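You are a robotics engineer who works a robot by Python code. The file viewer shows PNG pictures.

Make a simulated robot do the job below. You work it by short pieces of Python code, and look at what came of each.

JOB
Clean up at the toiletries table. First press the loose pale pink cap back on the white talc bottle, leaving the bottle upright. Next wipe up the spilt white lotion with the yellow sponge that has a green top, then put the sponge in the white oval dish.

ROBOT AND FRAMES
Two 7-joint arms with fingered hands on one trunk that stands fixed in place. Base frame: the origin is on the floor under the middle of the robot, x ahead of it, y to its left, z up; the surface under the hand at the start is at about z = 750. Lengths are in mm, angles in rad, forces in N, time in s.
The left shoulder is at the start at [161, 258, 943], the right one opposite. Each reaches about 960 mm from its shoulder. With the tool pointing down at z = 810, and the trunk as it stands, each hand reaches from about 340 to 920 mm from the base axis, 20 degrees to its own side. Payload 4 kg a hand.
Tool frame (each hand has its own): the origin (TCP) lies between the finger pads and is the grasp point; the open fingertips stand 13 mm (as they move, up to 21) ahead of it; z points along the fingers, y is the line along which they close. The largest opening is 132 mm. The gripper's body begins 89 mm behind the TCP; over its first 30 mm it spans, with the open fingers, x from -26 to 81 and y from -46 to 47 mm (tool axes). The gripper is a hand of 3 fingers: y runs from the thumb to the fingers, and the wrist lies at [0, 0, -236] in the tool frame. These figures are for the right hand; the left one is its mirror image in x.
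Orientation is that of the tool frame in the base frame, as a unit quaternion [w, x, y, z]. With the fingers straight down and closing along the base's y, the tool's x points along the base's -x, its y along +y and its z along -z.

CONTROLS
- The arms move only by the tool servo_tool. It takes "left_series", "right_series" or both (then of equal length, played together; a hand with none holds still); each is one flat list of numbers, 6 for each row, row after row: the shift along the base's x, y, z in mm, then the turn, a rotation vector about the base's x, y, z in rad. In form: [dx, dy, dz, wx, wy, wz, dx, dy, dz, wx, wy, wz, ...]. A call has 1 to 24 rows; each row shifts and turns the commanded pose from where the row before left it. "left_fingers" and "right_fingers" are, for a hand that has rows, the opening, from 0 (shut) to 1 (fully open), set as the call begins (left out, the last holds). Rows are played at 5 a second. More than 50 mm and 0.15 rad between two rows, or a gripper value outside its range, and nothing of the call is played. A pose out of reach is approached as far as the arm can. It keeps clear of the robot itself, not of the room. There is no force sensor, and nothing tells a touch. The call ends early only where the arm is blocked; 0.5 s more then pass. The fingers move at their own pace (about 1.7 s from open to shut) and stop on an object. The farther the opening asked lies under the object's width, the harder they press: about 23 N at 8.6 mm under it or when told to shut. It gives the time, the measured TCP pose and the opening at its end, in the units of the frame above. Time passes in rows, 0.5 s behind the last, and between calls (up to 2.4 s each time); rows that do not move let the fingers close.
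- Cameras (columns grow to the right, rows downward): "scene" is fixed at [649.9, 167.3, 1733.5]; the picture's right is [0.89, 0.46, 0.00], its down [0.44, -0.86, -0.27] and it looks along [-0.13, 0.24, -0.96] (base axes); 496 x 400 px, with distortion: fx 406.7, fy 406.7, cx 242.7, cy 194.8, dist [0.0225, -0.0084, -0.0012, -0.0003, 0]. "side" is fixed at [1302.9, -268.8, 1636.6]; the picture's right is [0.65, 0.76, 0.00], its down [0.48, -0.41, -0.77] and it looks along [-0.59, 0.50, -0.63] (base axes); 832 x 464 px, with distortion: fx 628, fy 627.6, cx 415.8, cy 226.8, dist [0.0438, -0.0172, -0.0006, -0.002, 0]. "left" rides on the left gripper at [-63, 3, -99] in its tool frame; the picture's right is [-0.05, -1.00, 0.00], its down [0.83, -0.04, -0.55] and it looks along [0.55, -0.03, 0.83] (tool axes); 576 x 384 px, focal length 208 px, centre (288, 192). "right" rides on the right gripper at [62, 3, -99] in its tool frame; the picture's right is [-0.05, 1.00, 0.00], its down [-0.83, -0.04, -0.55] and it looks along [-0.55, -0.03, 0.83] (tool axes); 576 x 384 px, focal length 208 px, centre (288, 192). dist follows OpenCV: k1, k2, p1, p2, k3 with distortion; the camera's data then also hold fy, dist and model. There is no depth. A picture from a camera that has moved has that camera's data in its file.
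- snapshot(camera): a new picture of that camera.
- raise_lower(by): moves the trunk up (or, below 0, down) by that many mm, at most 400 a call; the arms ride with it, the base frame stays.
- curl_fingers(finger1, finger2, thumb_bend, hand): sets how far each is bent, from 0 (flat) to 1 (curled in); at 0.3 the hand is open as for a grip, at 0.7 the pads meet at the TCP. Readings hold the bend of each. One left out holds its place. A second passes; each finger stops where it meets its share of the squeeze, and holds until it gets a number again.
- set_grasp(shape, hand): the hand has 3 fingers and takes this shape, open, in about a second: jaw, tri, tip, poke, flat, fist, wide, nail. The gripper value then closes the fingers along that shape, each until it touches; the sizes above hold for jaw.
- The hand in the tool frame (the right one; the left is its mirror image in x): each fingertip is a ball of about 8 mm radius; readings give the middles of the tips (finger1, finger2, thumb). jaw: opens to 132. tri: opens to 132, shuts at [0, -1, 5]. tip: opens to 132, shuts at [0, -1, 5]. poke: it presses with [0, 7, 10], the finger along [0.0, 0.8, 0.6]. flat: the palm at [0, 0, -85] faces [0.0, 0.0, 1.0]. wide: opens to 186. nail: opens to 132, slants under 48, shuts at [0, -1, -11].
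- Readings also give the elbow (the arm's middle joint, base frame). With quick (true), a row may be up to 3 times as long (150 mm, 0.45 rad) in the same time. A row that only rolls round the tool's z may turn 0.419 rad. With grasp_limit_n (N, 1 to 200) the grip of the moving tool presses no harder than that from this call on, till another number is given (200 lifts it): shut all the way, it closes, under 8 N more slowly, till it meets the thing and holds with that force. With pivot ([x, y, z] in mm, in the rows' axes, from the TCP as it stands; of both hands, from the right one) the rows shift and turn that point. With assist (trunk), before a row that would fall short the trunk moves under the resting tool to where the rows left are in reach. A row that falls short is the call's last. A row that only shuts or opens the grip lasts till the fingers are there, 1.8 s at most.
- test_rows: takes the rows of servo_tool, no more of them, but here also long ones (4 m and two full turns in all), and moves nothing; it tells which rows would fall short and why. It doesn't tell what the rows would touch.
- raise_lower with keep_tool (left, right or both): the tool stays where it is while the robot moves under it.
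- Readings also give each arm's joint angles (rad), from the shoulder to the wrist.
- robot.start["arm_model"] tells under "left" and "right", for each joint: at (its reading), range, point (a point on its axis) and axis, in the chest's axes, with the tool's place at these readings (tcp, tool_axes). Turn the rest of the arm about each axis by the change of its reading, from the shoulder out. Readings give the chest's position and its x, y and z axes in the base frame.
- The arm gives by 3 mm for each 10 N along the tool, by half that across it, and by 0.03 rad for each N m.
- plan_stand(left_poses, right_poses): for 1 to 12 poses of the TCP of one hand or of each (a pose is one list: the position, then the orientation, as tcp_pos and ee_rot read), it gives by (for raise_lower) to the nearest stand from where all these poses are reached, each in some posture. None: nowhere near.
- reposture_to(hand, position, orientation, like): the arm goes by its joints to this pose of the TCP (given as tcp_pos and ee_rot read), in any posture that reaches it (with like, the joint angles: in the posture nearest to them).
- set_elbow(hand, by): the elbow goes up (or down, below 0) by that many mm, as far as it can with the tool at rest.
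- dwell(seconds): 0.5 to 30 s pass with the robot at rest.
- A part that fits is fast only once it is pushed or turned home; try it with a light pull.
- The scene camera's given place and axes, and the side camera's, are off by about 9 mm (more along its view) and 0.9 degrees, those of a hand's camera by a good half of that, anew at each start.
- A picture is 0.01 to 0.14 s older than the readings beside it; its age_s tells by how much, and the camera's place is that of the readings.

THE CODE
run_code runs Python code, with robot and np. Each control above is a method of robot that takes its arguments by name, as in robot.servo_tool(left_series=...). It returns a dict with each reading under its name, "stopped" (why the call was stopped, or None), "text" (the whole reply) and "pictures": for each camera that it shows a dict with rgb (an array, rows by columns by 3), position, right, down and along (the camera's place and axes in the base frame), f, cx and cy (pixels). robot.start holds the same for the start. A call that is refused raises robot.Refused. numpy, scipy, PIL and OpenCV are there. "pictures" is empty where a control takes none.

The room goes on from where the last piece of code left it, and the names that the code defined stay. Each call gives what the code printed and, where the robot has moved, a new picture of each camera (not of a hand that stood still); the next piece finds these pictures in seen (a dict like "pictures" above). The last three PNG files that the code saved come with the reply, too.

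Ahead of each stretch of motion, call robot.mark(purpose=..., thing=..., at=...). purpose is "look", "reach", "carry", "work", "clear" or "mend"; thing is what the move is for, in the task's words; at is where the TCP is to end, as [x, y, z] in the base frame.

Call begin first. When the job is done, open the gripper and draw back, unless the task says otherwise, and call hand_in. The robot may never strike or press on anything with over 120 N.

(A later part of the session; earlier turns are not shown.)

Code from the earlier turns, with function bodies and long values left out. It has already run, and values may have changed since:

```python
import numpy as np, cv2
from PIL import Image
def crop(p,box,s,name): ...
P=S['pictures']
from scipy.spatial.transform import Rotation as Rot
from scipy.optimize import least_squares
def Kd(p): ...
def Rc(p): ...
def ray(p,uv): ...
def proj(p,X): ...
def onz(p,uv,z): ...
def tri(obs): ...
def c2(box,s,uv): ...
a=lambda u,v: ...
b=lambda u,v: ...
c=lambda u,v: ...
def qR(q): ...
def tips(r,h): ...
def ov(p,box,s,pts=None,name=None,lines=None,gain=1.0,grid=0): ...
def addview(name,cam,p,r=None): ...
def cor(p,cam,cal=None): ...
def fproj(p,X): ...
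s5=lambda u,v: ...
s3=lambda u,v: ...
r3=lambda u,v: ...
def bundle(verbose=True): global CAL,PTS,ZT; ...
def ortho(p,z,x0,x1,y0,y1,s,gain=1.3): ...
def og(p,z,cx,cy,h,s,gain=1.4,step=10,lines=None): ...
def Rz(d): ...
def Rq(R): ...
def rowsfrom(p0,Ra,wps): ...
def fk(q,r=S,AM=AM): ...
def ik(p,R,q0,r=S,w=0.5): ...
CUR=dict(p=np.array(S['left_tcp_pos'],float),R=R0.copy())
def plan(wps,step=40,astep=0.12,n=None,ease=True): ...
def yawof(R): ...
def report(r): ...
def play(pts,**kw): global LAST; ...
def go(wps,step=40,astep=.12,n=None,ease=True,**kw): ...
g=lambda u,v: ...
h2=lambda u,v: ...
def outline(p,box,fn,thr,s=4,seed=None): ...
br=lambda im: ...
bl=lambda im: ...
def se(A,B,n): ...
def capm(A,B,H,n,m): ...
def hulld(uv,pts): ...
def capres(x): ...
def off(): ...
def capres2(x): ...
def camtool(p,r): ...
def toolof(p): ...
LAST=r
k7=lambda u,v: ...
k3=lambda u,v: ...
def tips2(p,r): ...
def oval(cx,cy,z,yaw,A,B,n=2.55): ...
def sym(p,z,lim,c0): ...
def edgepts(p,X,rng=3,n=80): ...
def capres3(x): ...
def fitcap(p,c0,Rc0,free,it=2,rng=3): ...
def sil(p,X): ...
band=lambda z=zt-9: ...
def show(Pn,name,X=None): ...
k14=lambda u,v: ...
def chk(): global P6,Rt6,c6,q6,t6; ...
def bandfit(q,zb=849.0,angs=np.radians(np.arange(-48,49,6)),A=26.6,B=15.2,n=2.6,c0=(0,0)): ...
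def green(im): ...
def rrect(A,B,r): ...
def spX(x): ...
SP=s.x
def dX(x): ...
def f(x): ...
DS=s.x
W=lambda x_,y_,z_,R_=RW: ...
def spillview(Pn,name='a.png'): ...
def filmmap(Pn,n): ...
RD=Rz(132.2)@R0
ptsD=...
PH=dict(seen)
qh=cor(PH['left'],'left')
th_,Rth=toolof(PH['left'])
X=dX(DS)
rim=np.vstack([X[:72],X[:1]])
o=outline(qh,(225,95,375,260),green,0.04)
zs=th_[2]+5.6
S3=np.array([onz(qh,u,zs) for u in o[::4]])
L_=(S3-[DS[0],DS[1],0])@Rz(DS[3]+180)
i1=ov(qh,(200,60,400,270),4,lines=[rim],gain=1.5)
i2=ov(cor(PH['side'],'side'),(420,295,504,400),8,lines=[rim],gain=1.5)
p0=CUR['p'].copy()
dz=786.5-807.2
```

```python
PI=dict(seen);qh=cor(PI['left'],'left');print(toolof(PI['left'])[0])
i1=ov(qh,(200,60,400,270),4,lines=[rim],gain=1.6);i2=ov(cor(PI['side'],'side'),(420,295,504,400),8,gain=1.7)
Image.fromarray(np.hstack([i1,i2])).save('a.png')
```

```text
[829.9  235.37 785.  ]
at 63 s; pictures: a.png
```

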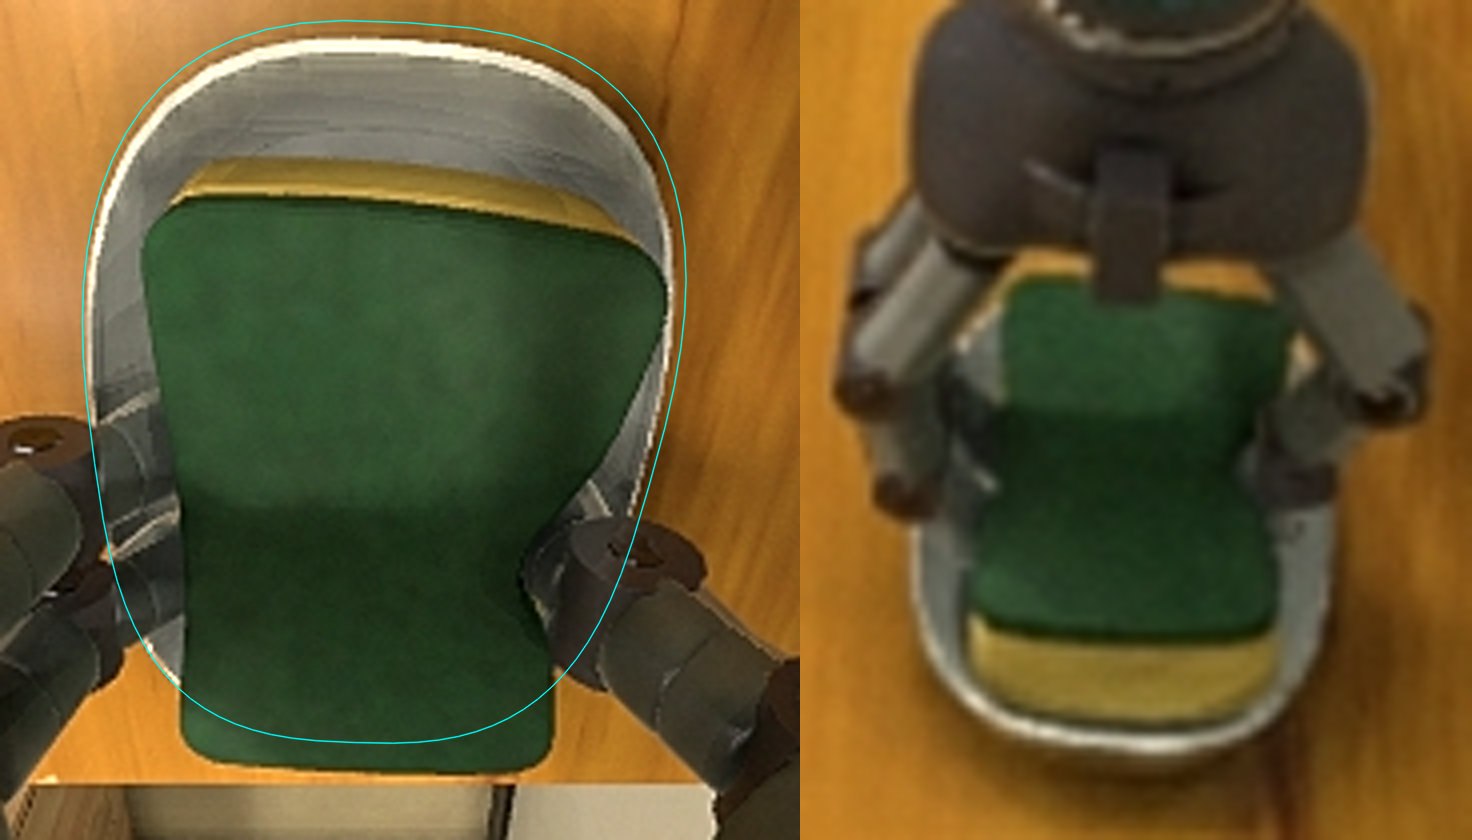

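```python
robot.mark(purpose='clear',thing='yellow sponge with a green top',at=[760,290,930])
p0=CUR['p'].copy()
r=play([(p0+[0,0,.5],RD),(p0+[0,0,1.5],RD),(p0+[0,0,2.5],RD)],left_fingers=0.58)
print(r['left_gripper_width'])
```

```text
stopped None tcp [831.3, 234.6, 788.5] cmd [834.1 237.8 787.8] yaw 132.10 zax [-0.004, -0.0, -1.0] w 79.4
q [2.11, 0.428, -1.377, 0.723, -1.703, 1.749, 1.025] elbow [484.4, 373.1, 970.2] tips [[-12.0, 46.9, 5.2], [12.4, 48.7, 4.9], [0.0, -48.8, 3.8]] chest [134.2, 0.6, 960.2]
79.4
at 65 s; pictures: scene, left, side
```

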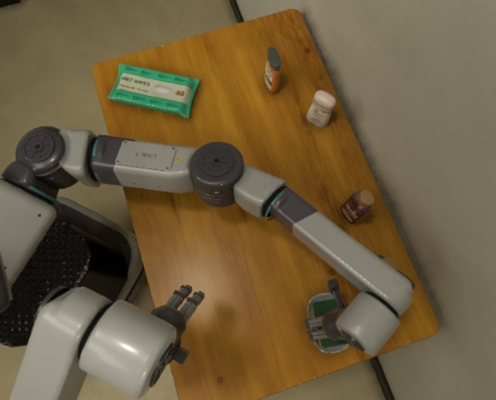

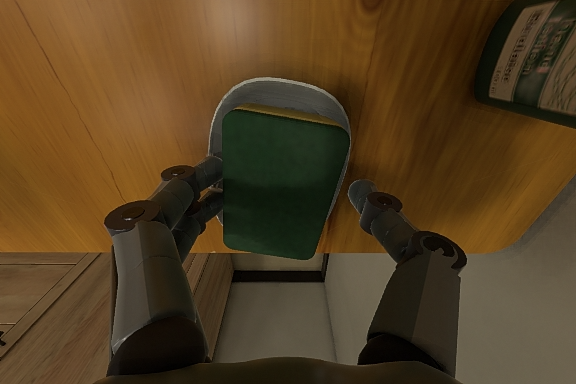

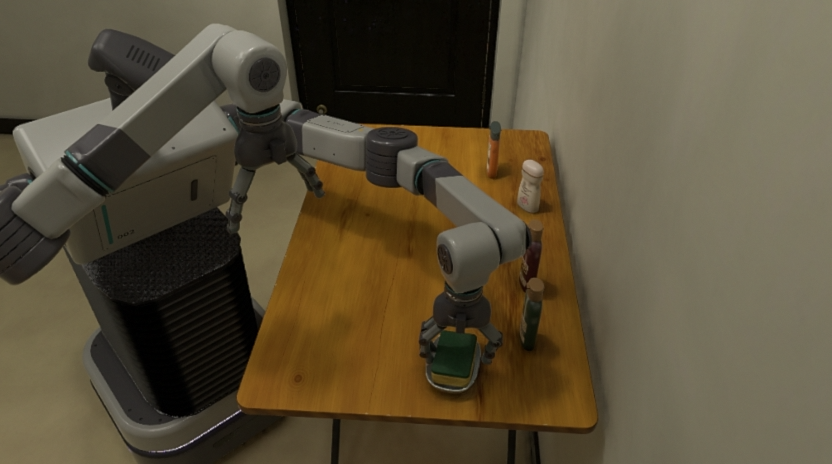

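```python
PJ=dict(seen);qh=cor(PJ['left'],'left');print(toolof(PJ['left'])[0])
i1=ov(qh,(170,60,400,270),4,tips(LAST,'left'),lines=[rim],gain=1.8);i2=ov(cor(PJ['side'],'side'),(412,295,504,400),8,lines=[rim],gain=1.7)
Image.fromarray(np.hstack([i1,i2])).save('a.png')
```

```text
[831.08 234.77 788.8 ]
at 65 s; pictures: a.png
```

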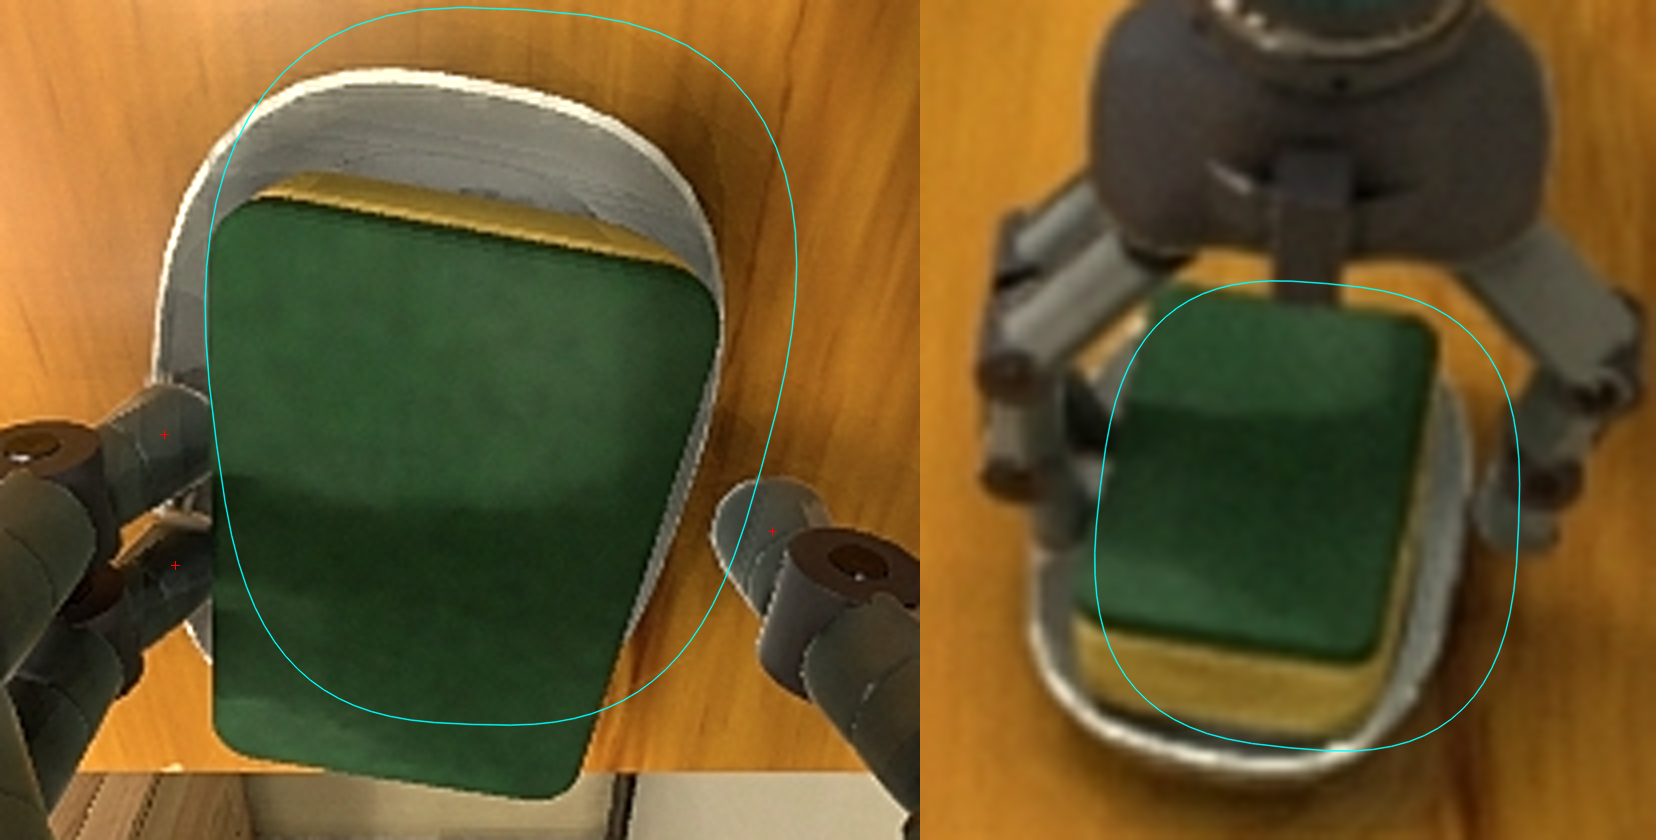

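```python
p0=CUR['p'].copy();ey=RD[:,1]
r=play([(p0+[0,0,4],RD),(p0+ey*2+[0,0,9],RD),(p0+ey*4+[0,0,18],RD),(p0+ey*5+[0,0,34],RD),(p0+ey*5+[-4,3,55],RD)])
```

```text
stopped None tcp [823.5, 237.9, 844.0] cmd [826.4  237.44 842.8 ] yaw 132.20 zax [-0.001, -0.002, -1.0] w 78.6
q [2.189, 0.421, -1.363, 0.707, -1.695, 1.831, 1.019] elbow [479.7, 370.2, 992.7] tips [[-11.7, 46.6, 5.1], [11.9, 45.8, 5.4], [0.0, -48.8, 3.8]] chest [133.9, 0.6, 960.3]
at 66 s; pictures: scene, left, side
```

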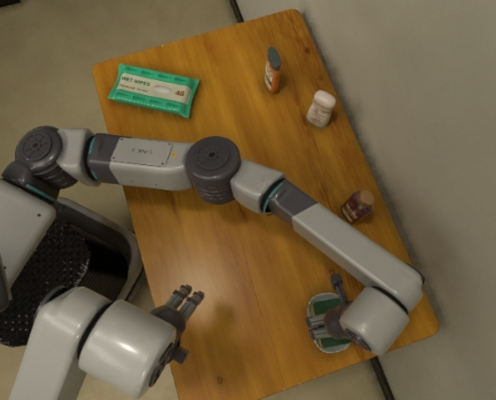

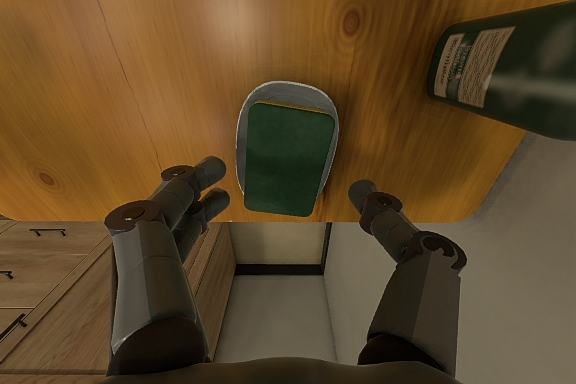

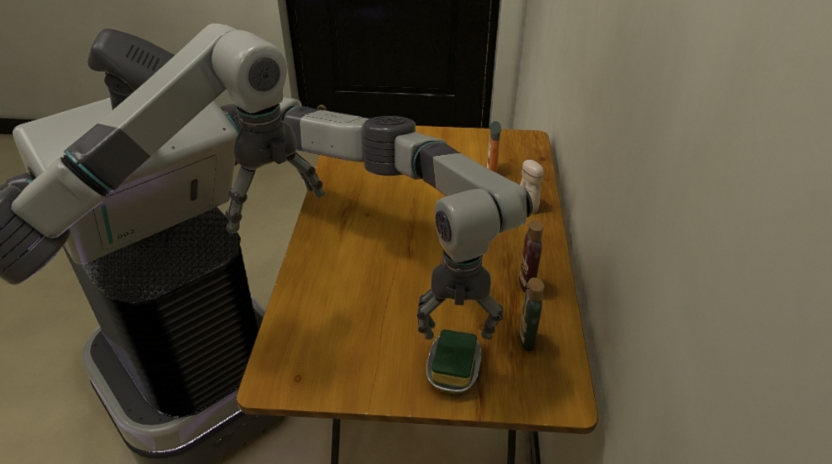

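```python
robot.mark(purpose='clear',thing='white oval dish',at=[700,310,915])
pts=plan([W(780,258,885,RD),W(700,310,915,RD)],step=40)
print(robot.test_rows(left_series=rowsfrom(CUR['p'],CUR['R'],pts))['text'])
r=play(pts,left_fingers=1.0)
```

```text
every row is in reach
left fingertips at the last pose, as now bent (base frame): [[657.0, 287.0, 911.0], [673.0, 270.0, 911.0], [735.0, 342.0, 912.0]]
stopped None tcp [699.8, 310.9, 916.1] cmd [702.2 311.  915. ] yaw 132.20 zax [-0.004, 0.002, -1.0] w 131.9
q [2.407, 0.852, -1.524, 1.279, -1.438, 1.927, 1.196] elbow [396.7, 493.3, 1023.3] tips [[-12.6, 74.2, 4.8], [11.7, 73.5, 4.9], [0.2, -74.8, 3.2]] chest [134.9, 1.6, 955.8]
at 68 s; pictures: scene, left, side
```

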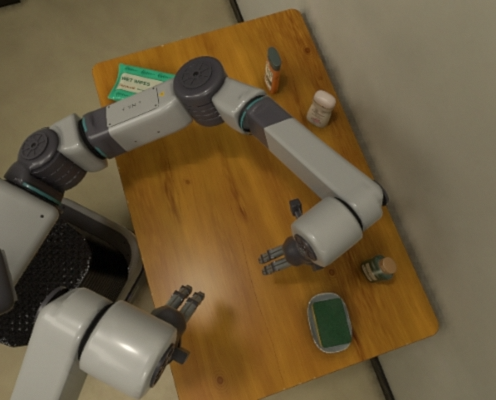

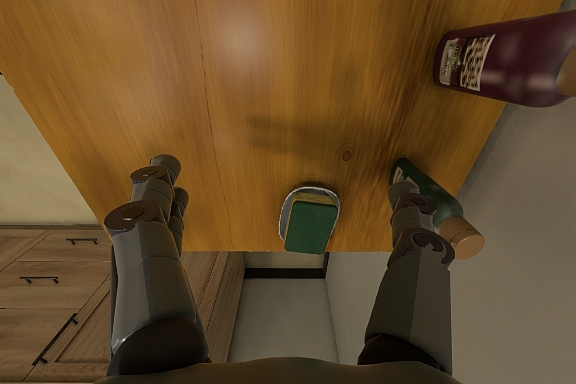

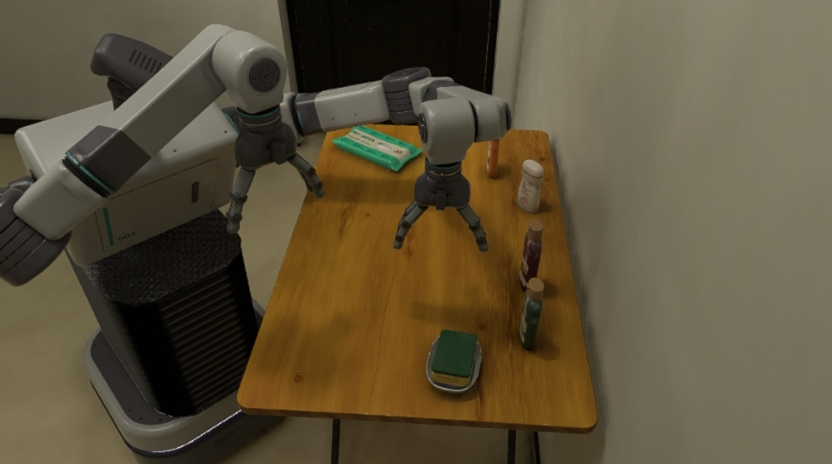

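```python
PK=dict(seen);QK={n:cor(PK[n],n) for n in ('scene','side','left')}
i1=ov(PK['side'],(505,150,565,220),9,gain=1.6);i2=ov(PK['side'],(420,325,490,395),9,gain=1.6);i3=ov(PK['scene'],(295,285,365,355),9,gain=1.5)
Image.fromarray(np.hstack([i1,i2,i3])).save('a.png')
OS={'side':outline(QK['side'],(425,325,485,385),green,0.04),'scene':outline(QK['scene'],(305,290,355,352),green,0.04)}
def f(y):
    x=np.r_[y,SP[4:]];return np.concatenate([hulld(fproj(QK[n],spX(x)),o[::6]) for n,o in OS.items()])
s=least_squares(f,[825,230,790,128],loss='soft_l1',f_scale=.5);print('sponge top',s.x,np.std(s.fun))
spillview(PK,'b.png')
Image.fromarray(np.hstack([P['scene']['rgb'],PK['scene']['rgb']]).astype(np.uint8)).resize((1488,600)).save('c.png')
```

```text
sponge top [826.49 230.02 797.75 126.14] 0.7360400343560071
at 68 s; pictures: a.png, b.png, c.png
```

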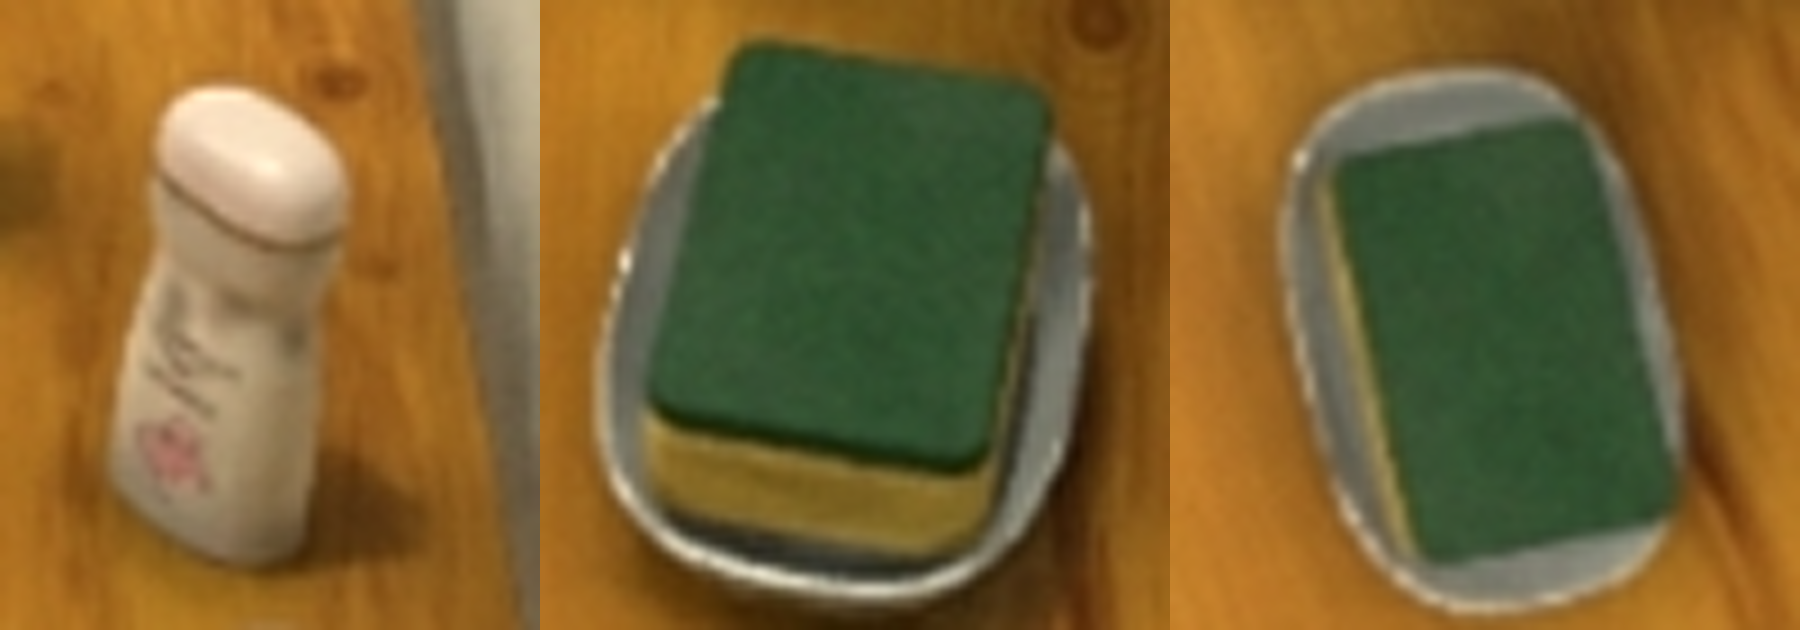

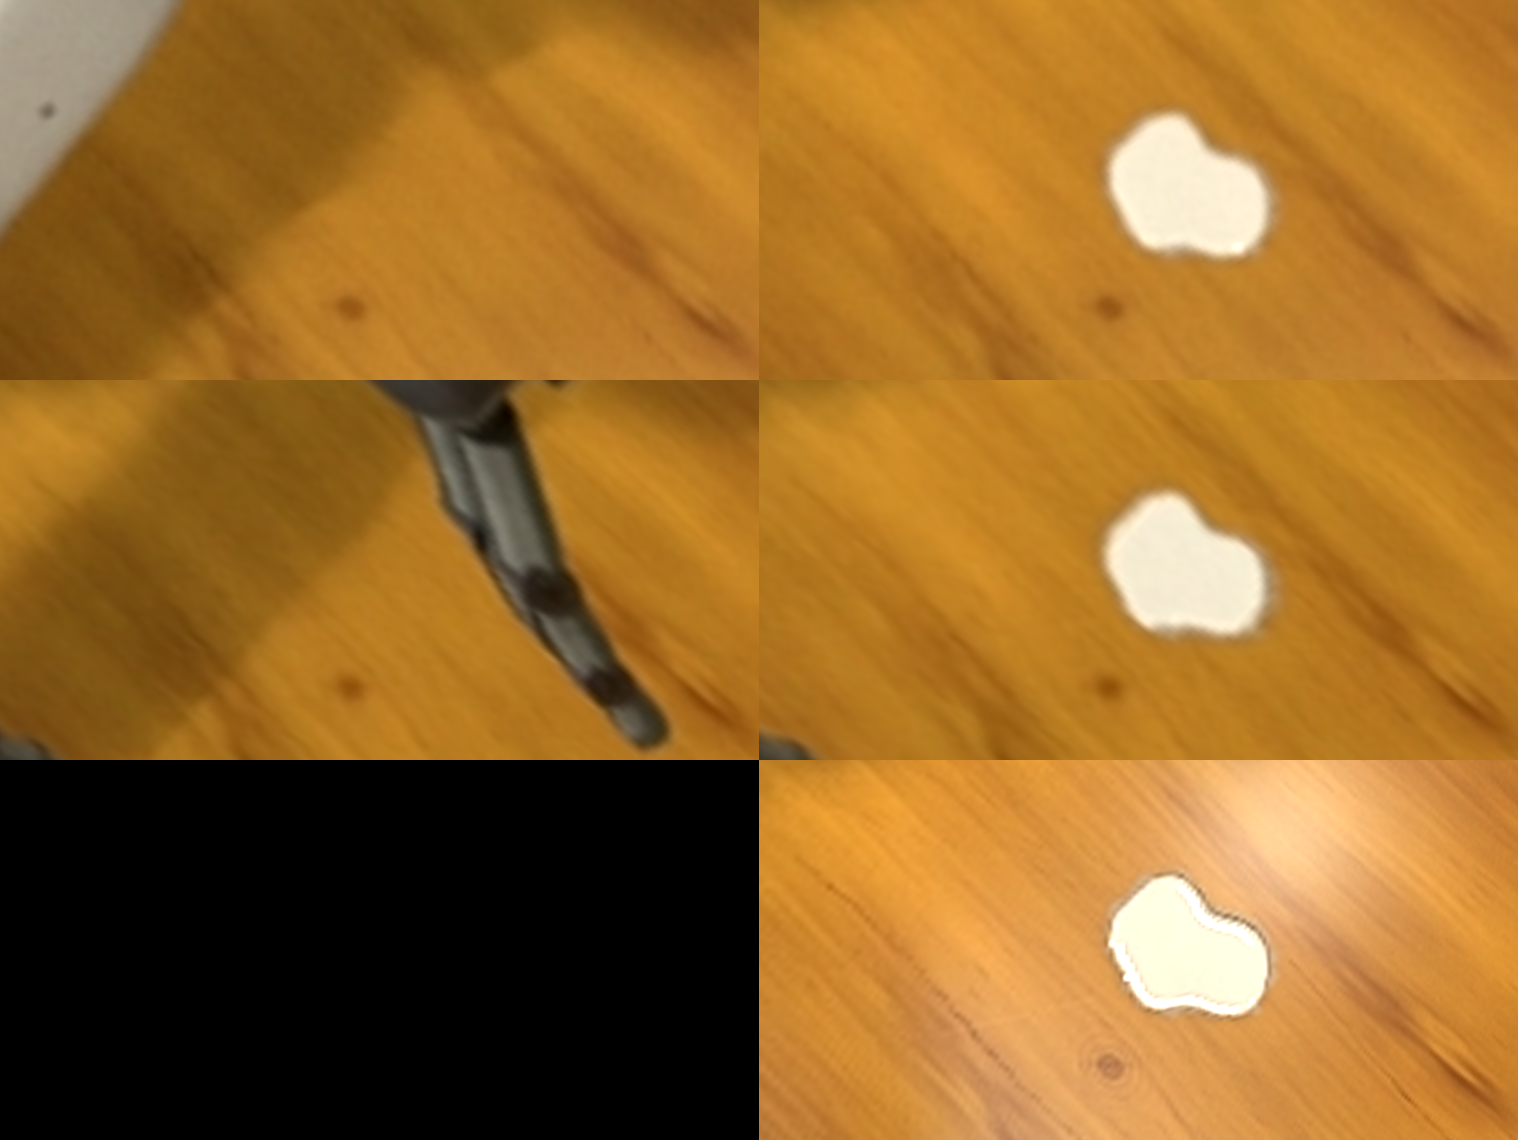

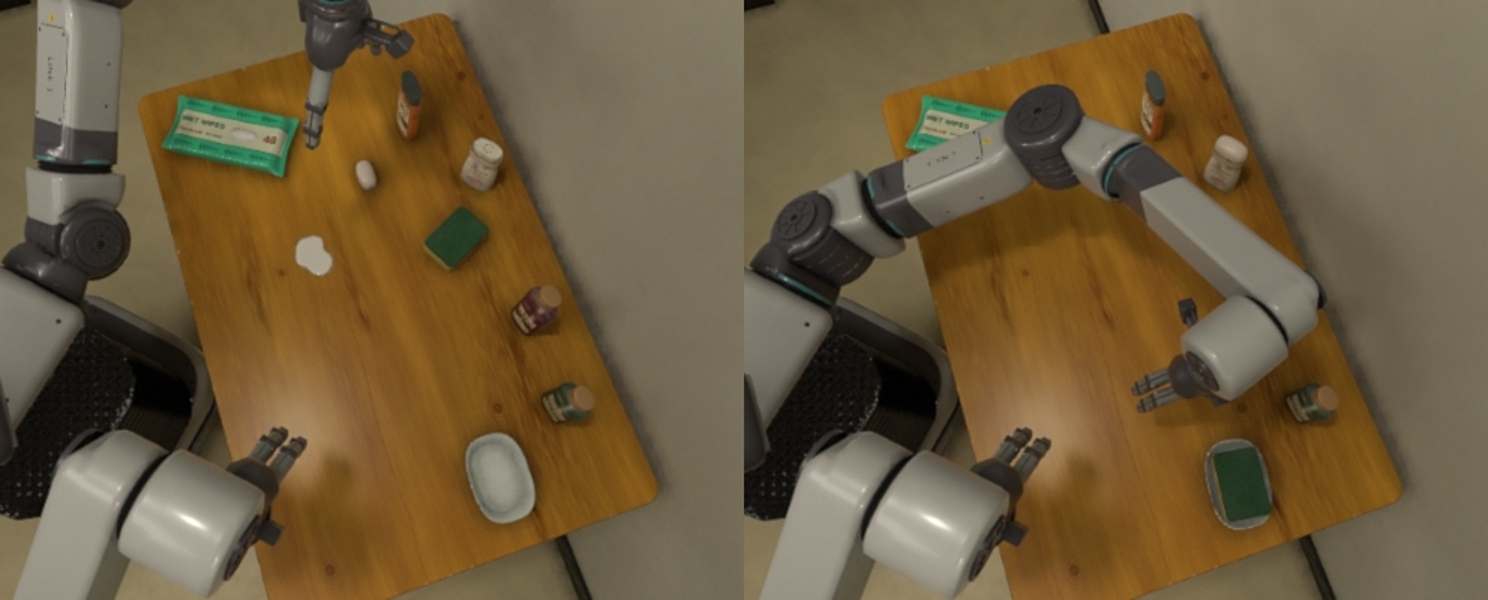

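```python
OS['left']=outline(QK['left'],(278,192,345,258),green,0.04)
def sp6(y):
    R_=rrect(*SP[4:7]);Xl=np.vstack([np.c_[R_,np.zeros(32)],np.c_[R_,np.full(32,-SP[7])]])
    Rr=Rz(y[3])@Rot.from_rotvec([y[4],y[5],0],degrees=True).as_matrix()
    return Xl@Rr.T+y[:3],np.c_[R_,np.full(32,-28.8)]@Rr.T+y[:3]
def f(y): return np.concatenate([hulld(fproj(QK[n],sp6(y)[0]),o[::6]) for n,o in OS.items()])
s=least_squares(f,[826,230,797,126,0,0],loss='soft_l1',f_scale=.5);print(s.x,np.std(s.fun));B_=sp6(s.x)[1];print(B_[[3,11,19,27]])
o=outline(QK['scene'],(300,285,360,358),lambda im:im[...,2]/(im[...,0]+1),0.55)
def f2(y):
    x=DS.copy();x[[0,1,3]]=y;return hulld(fproj(QK['scene'],dX(x)[:72]),o[::4])
s2=least_squares(f2,[826,230,-52],loss='soft_l1',f_scale=.5);print(s2.x,s2.x-DS[[0,1,3]],np.std(s2.fun))
L_=(B_[[3,11,19,27]]-[s2.x[0],s2.x[1],0])@Rz(s2.x[2]);print(L_,(np.abs(L_[:,0]/DS[4])**DS[6]+np.abs(L_[:,1]/DS[5])**DS[6]))
ov(QK['left'],(265,175,355,265),9,None,'a.png',gain=1.7);
```

```text
[826.01 229.46 796.17 126.25   0.26   2.76] 0.536789479785056
[[776.49 247.82 765.35]
 [828.53 174.75 769.68]
 [876.96 208.71 769.46]
 [824.92 281.78 765.13]]
[825.77 229.91 -53.76] [ -4.04 -11.1   -5.99] 0.2247883357356973
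[[-43.58 -29.16 765.35]
 [ 46.12 -30.39 769.68]
 [ 47.36  28.75 769.46]
 [-42.33  29.98 765.13]] [0.65 0.75 0.73 0.65]
at 68 s; pictures: a.png
```

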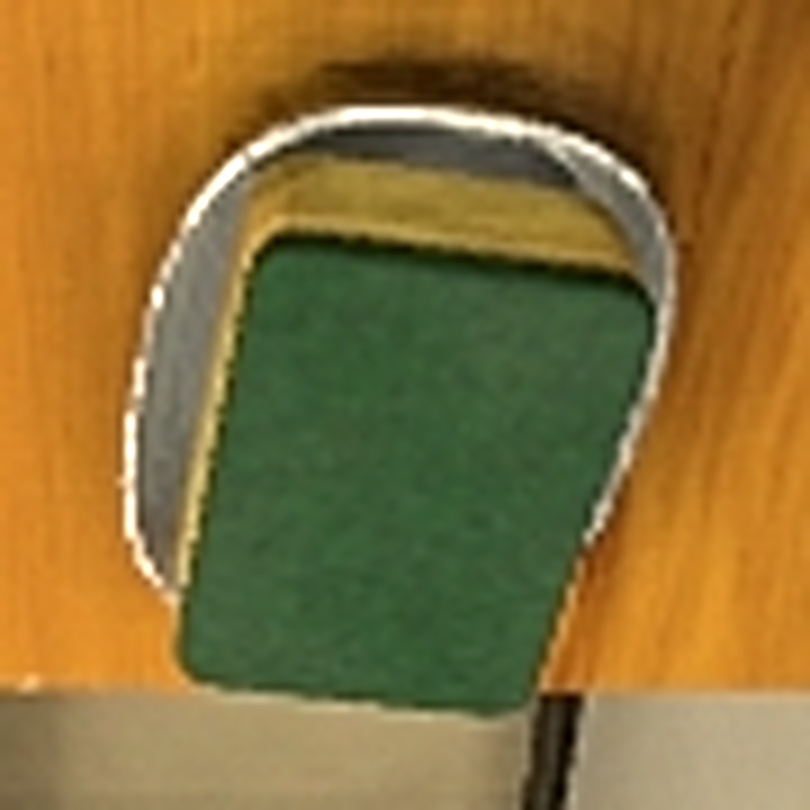

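Request:
hand_in()

```text
Handed in.
```

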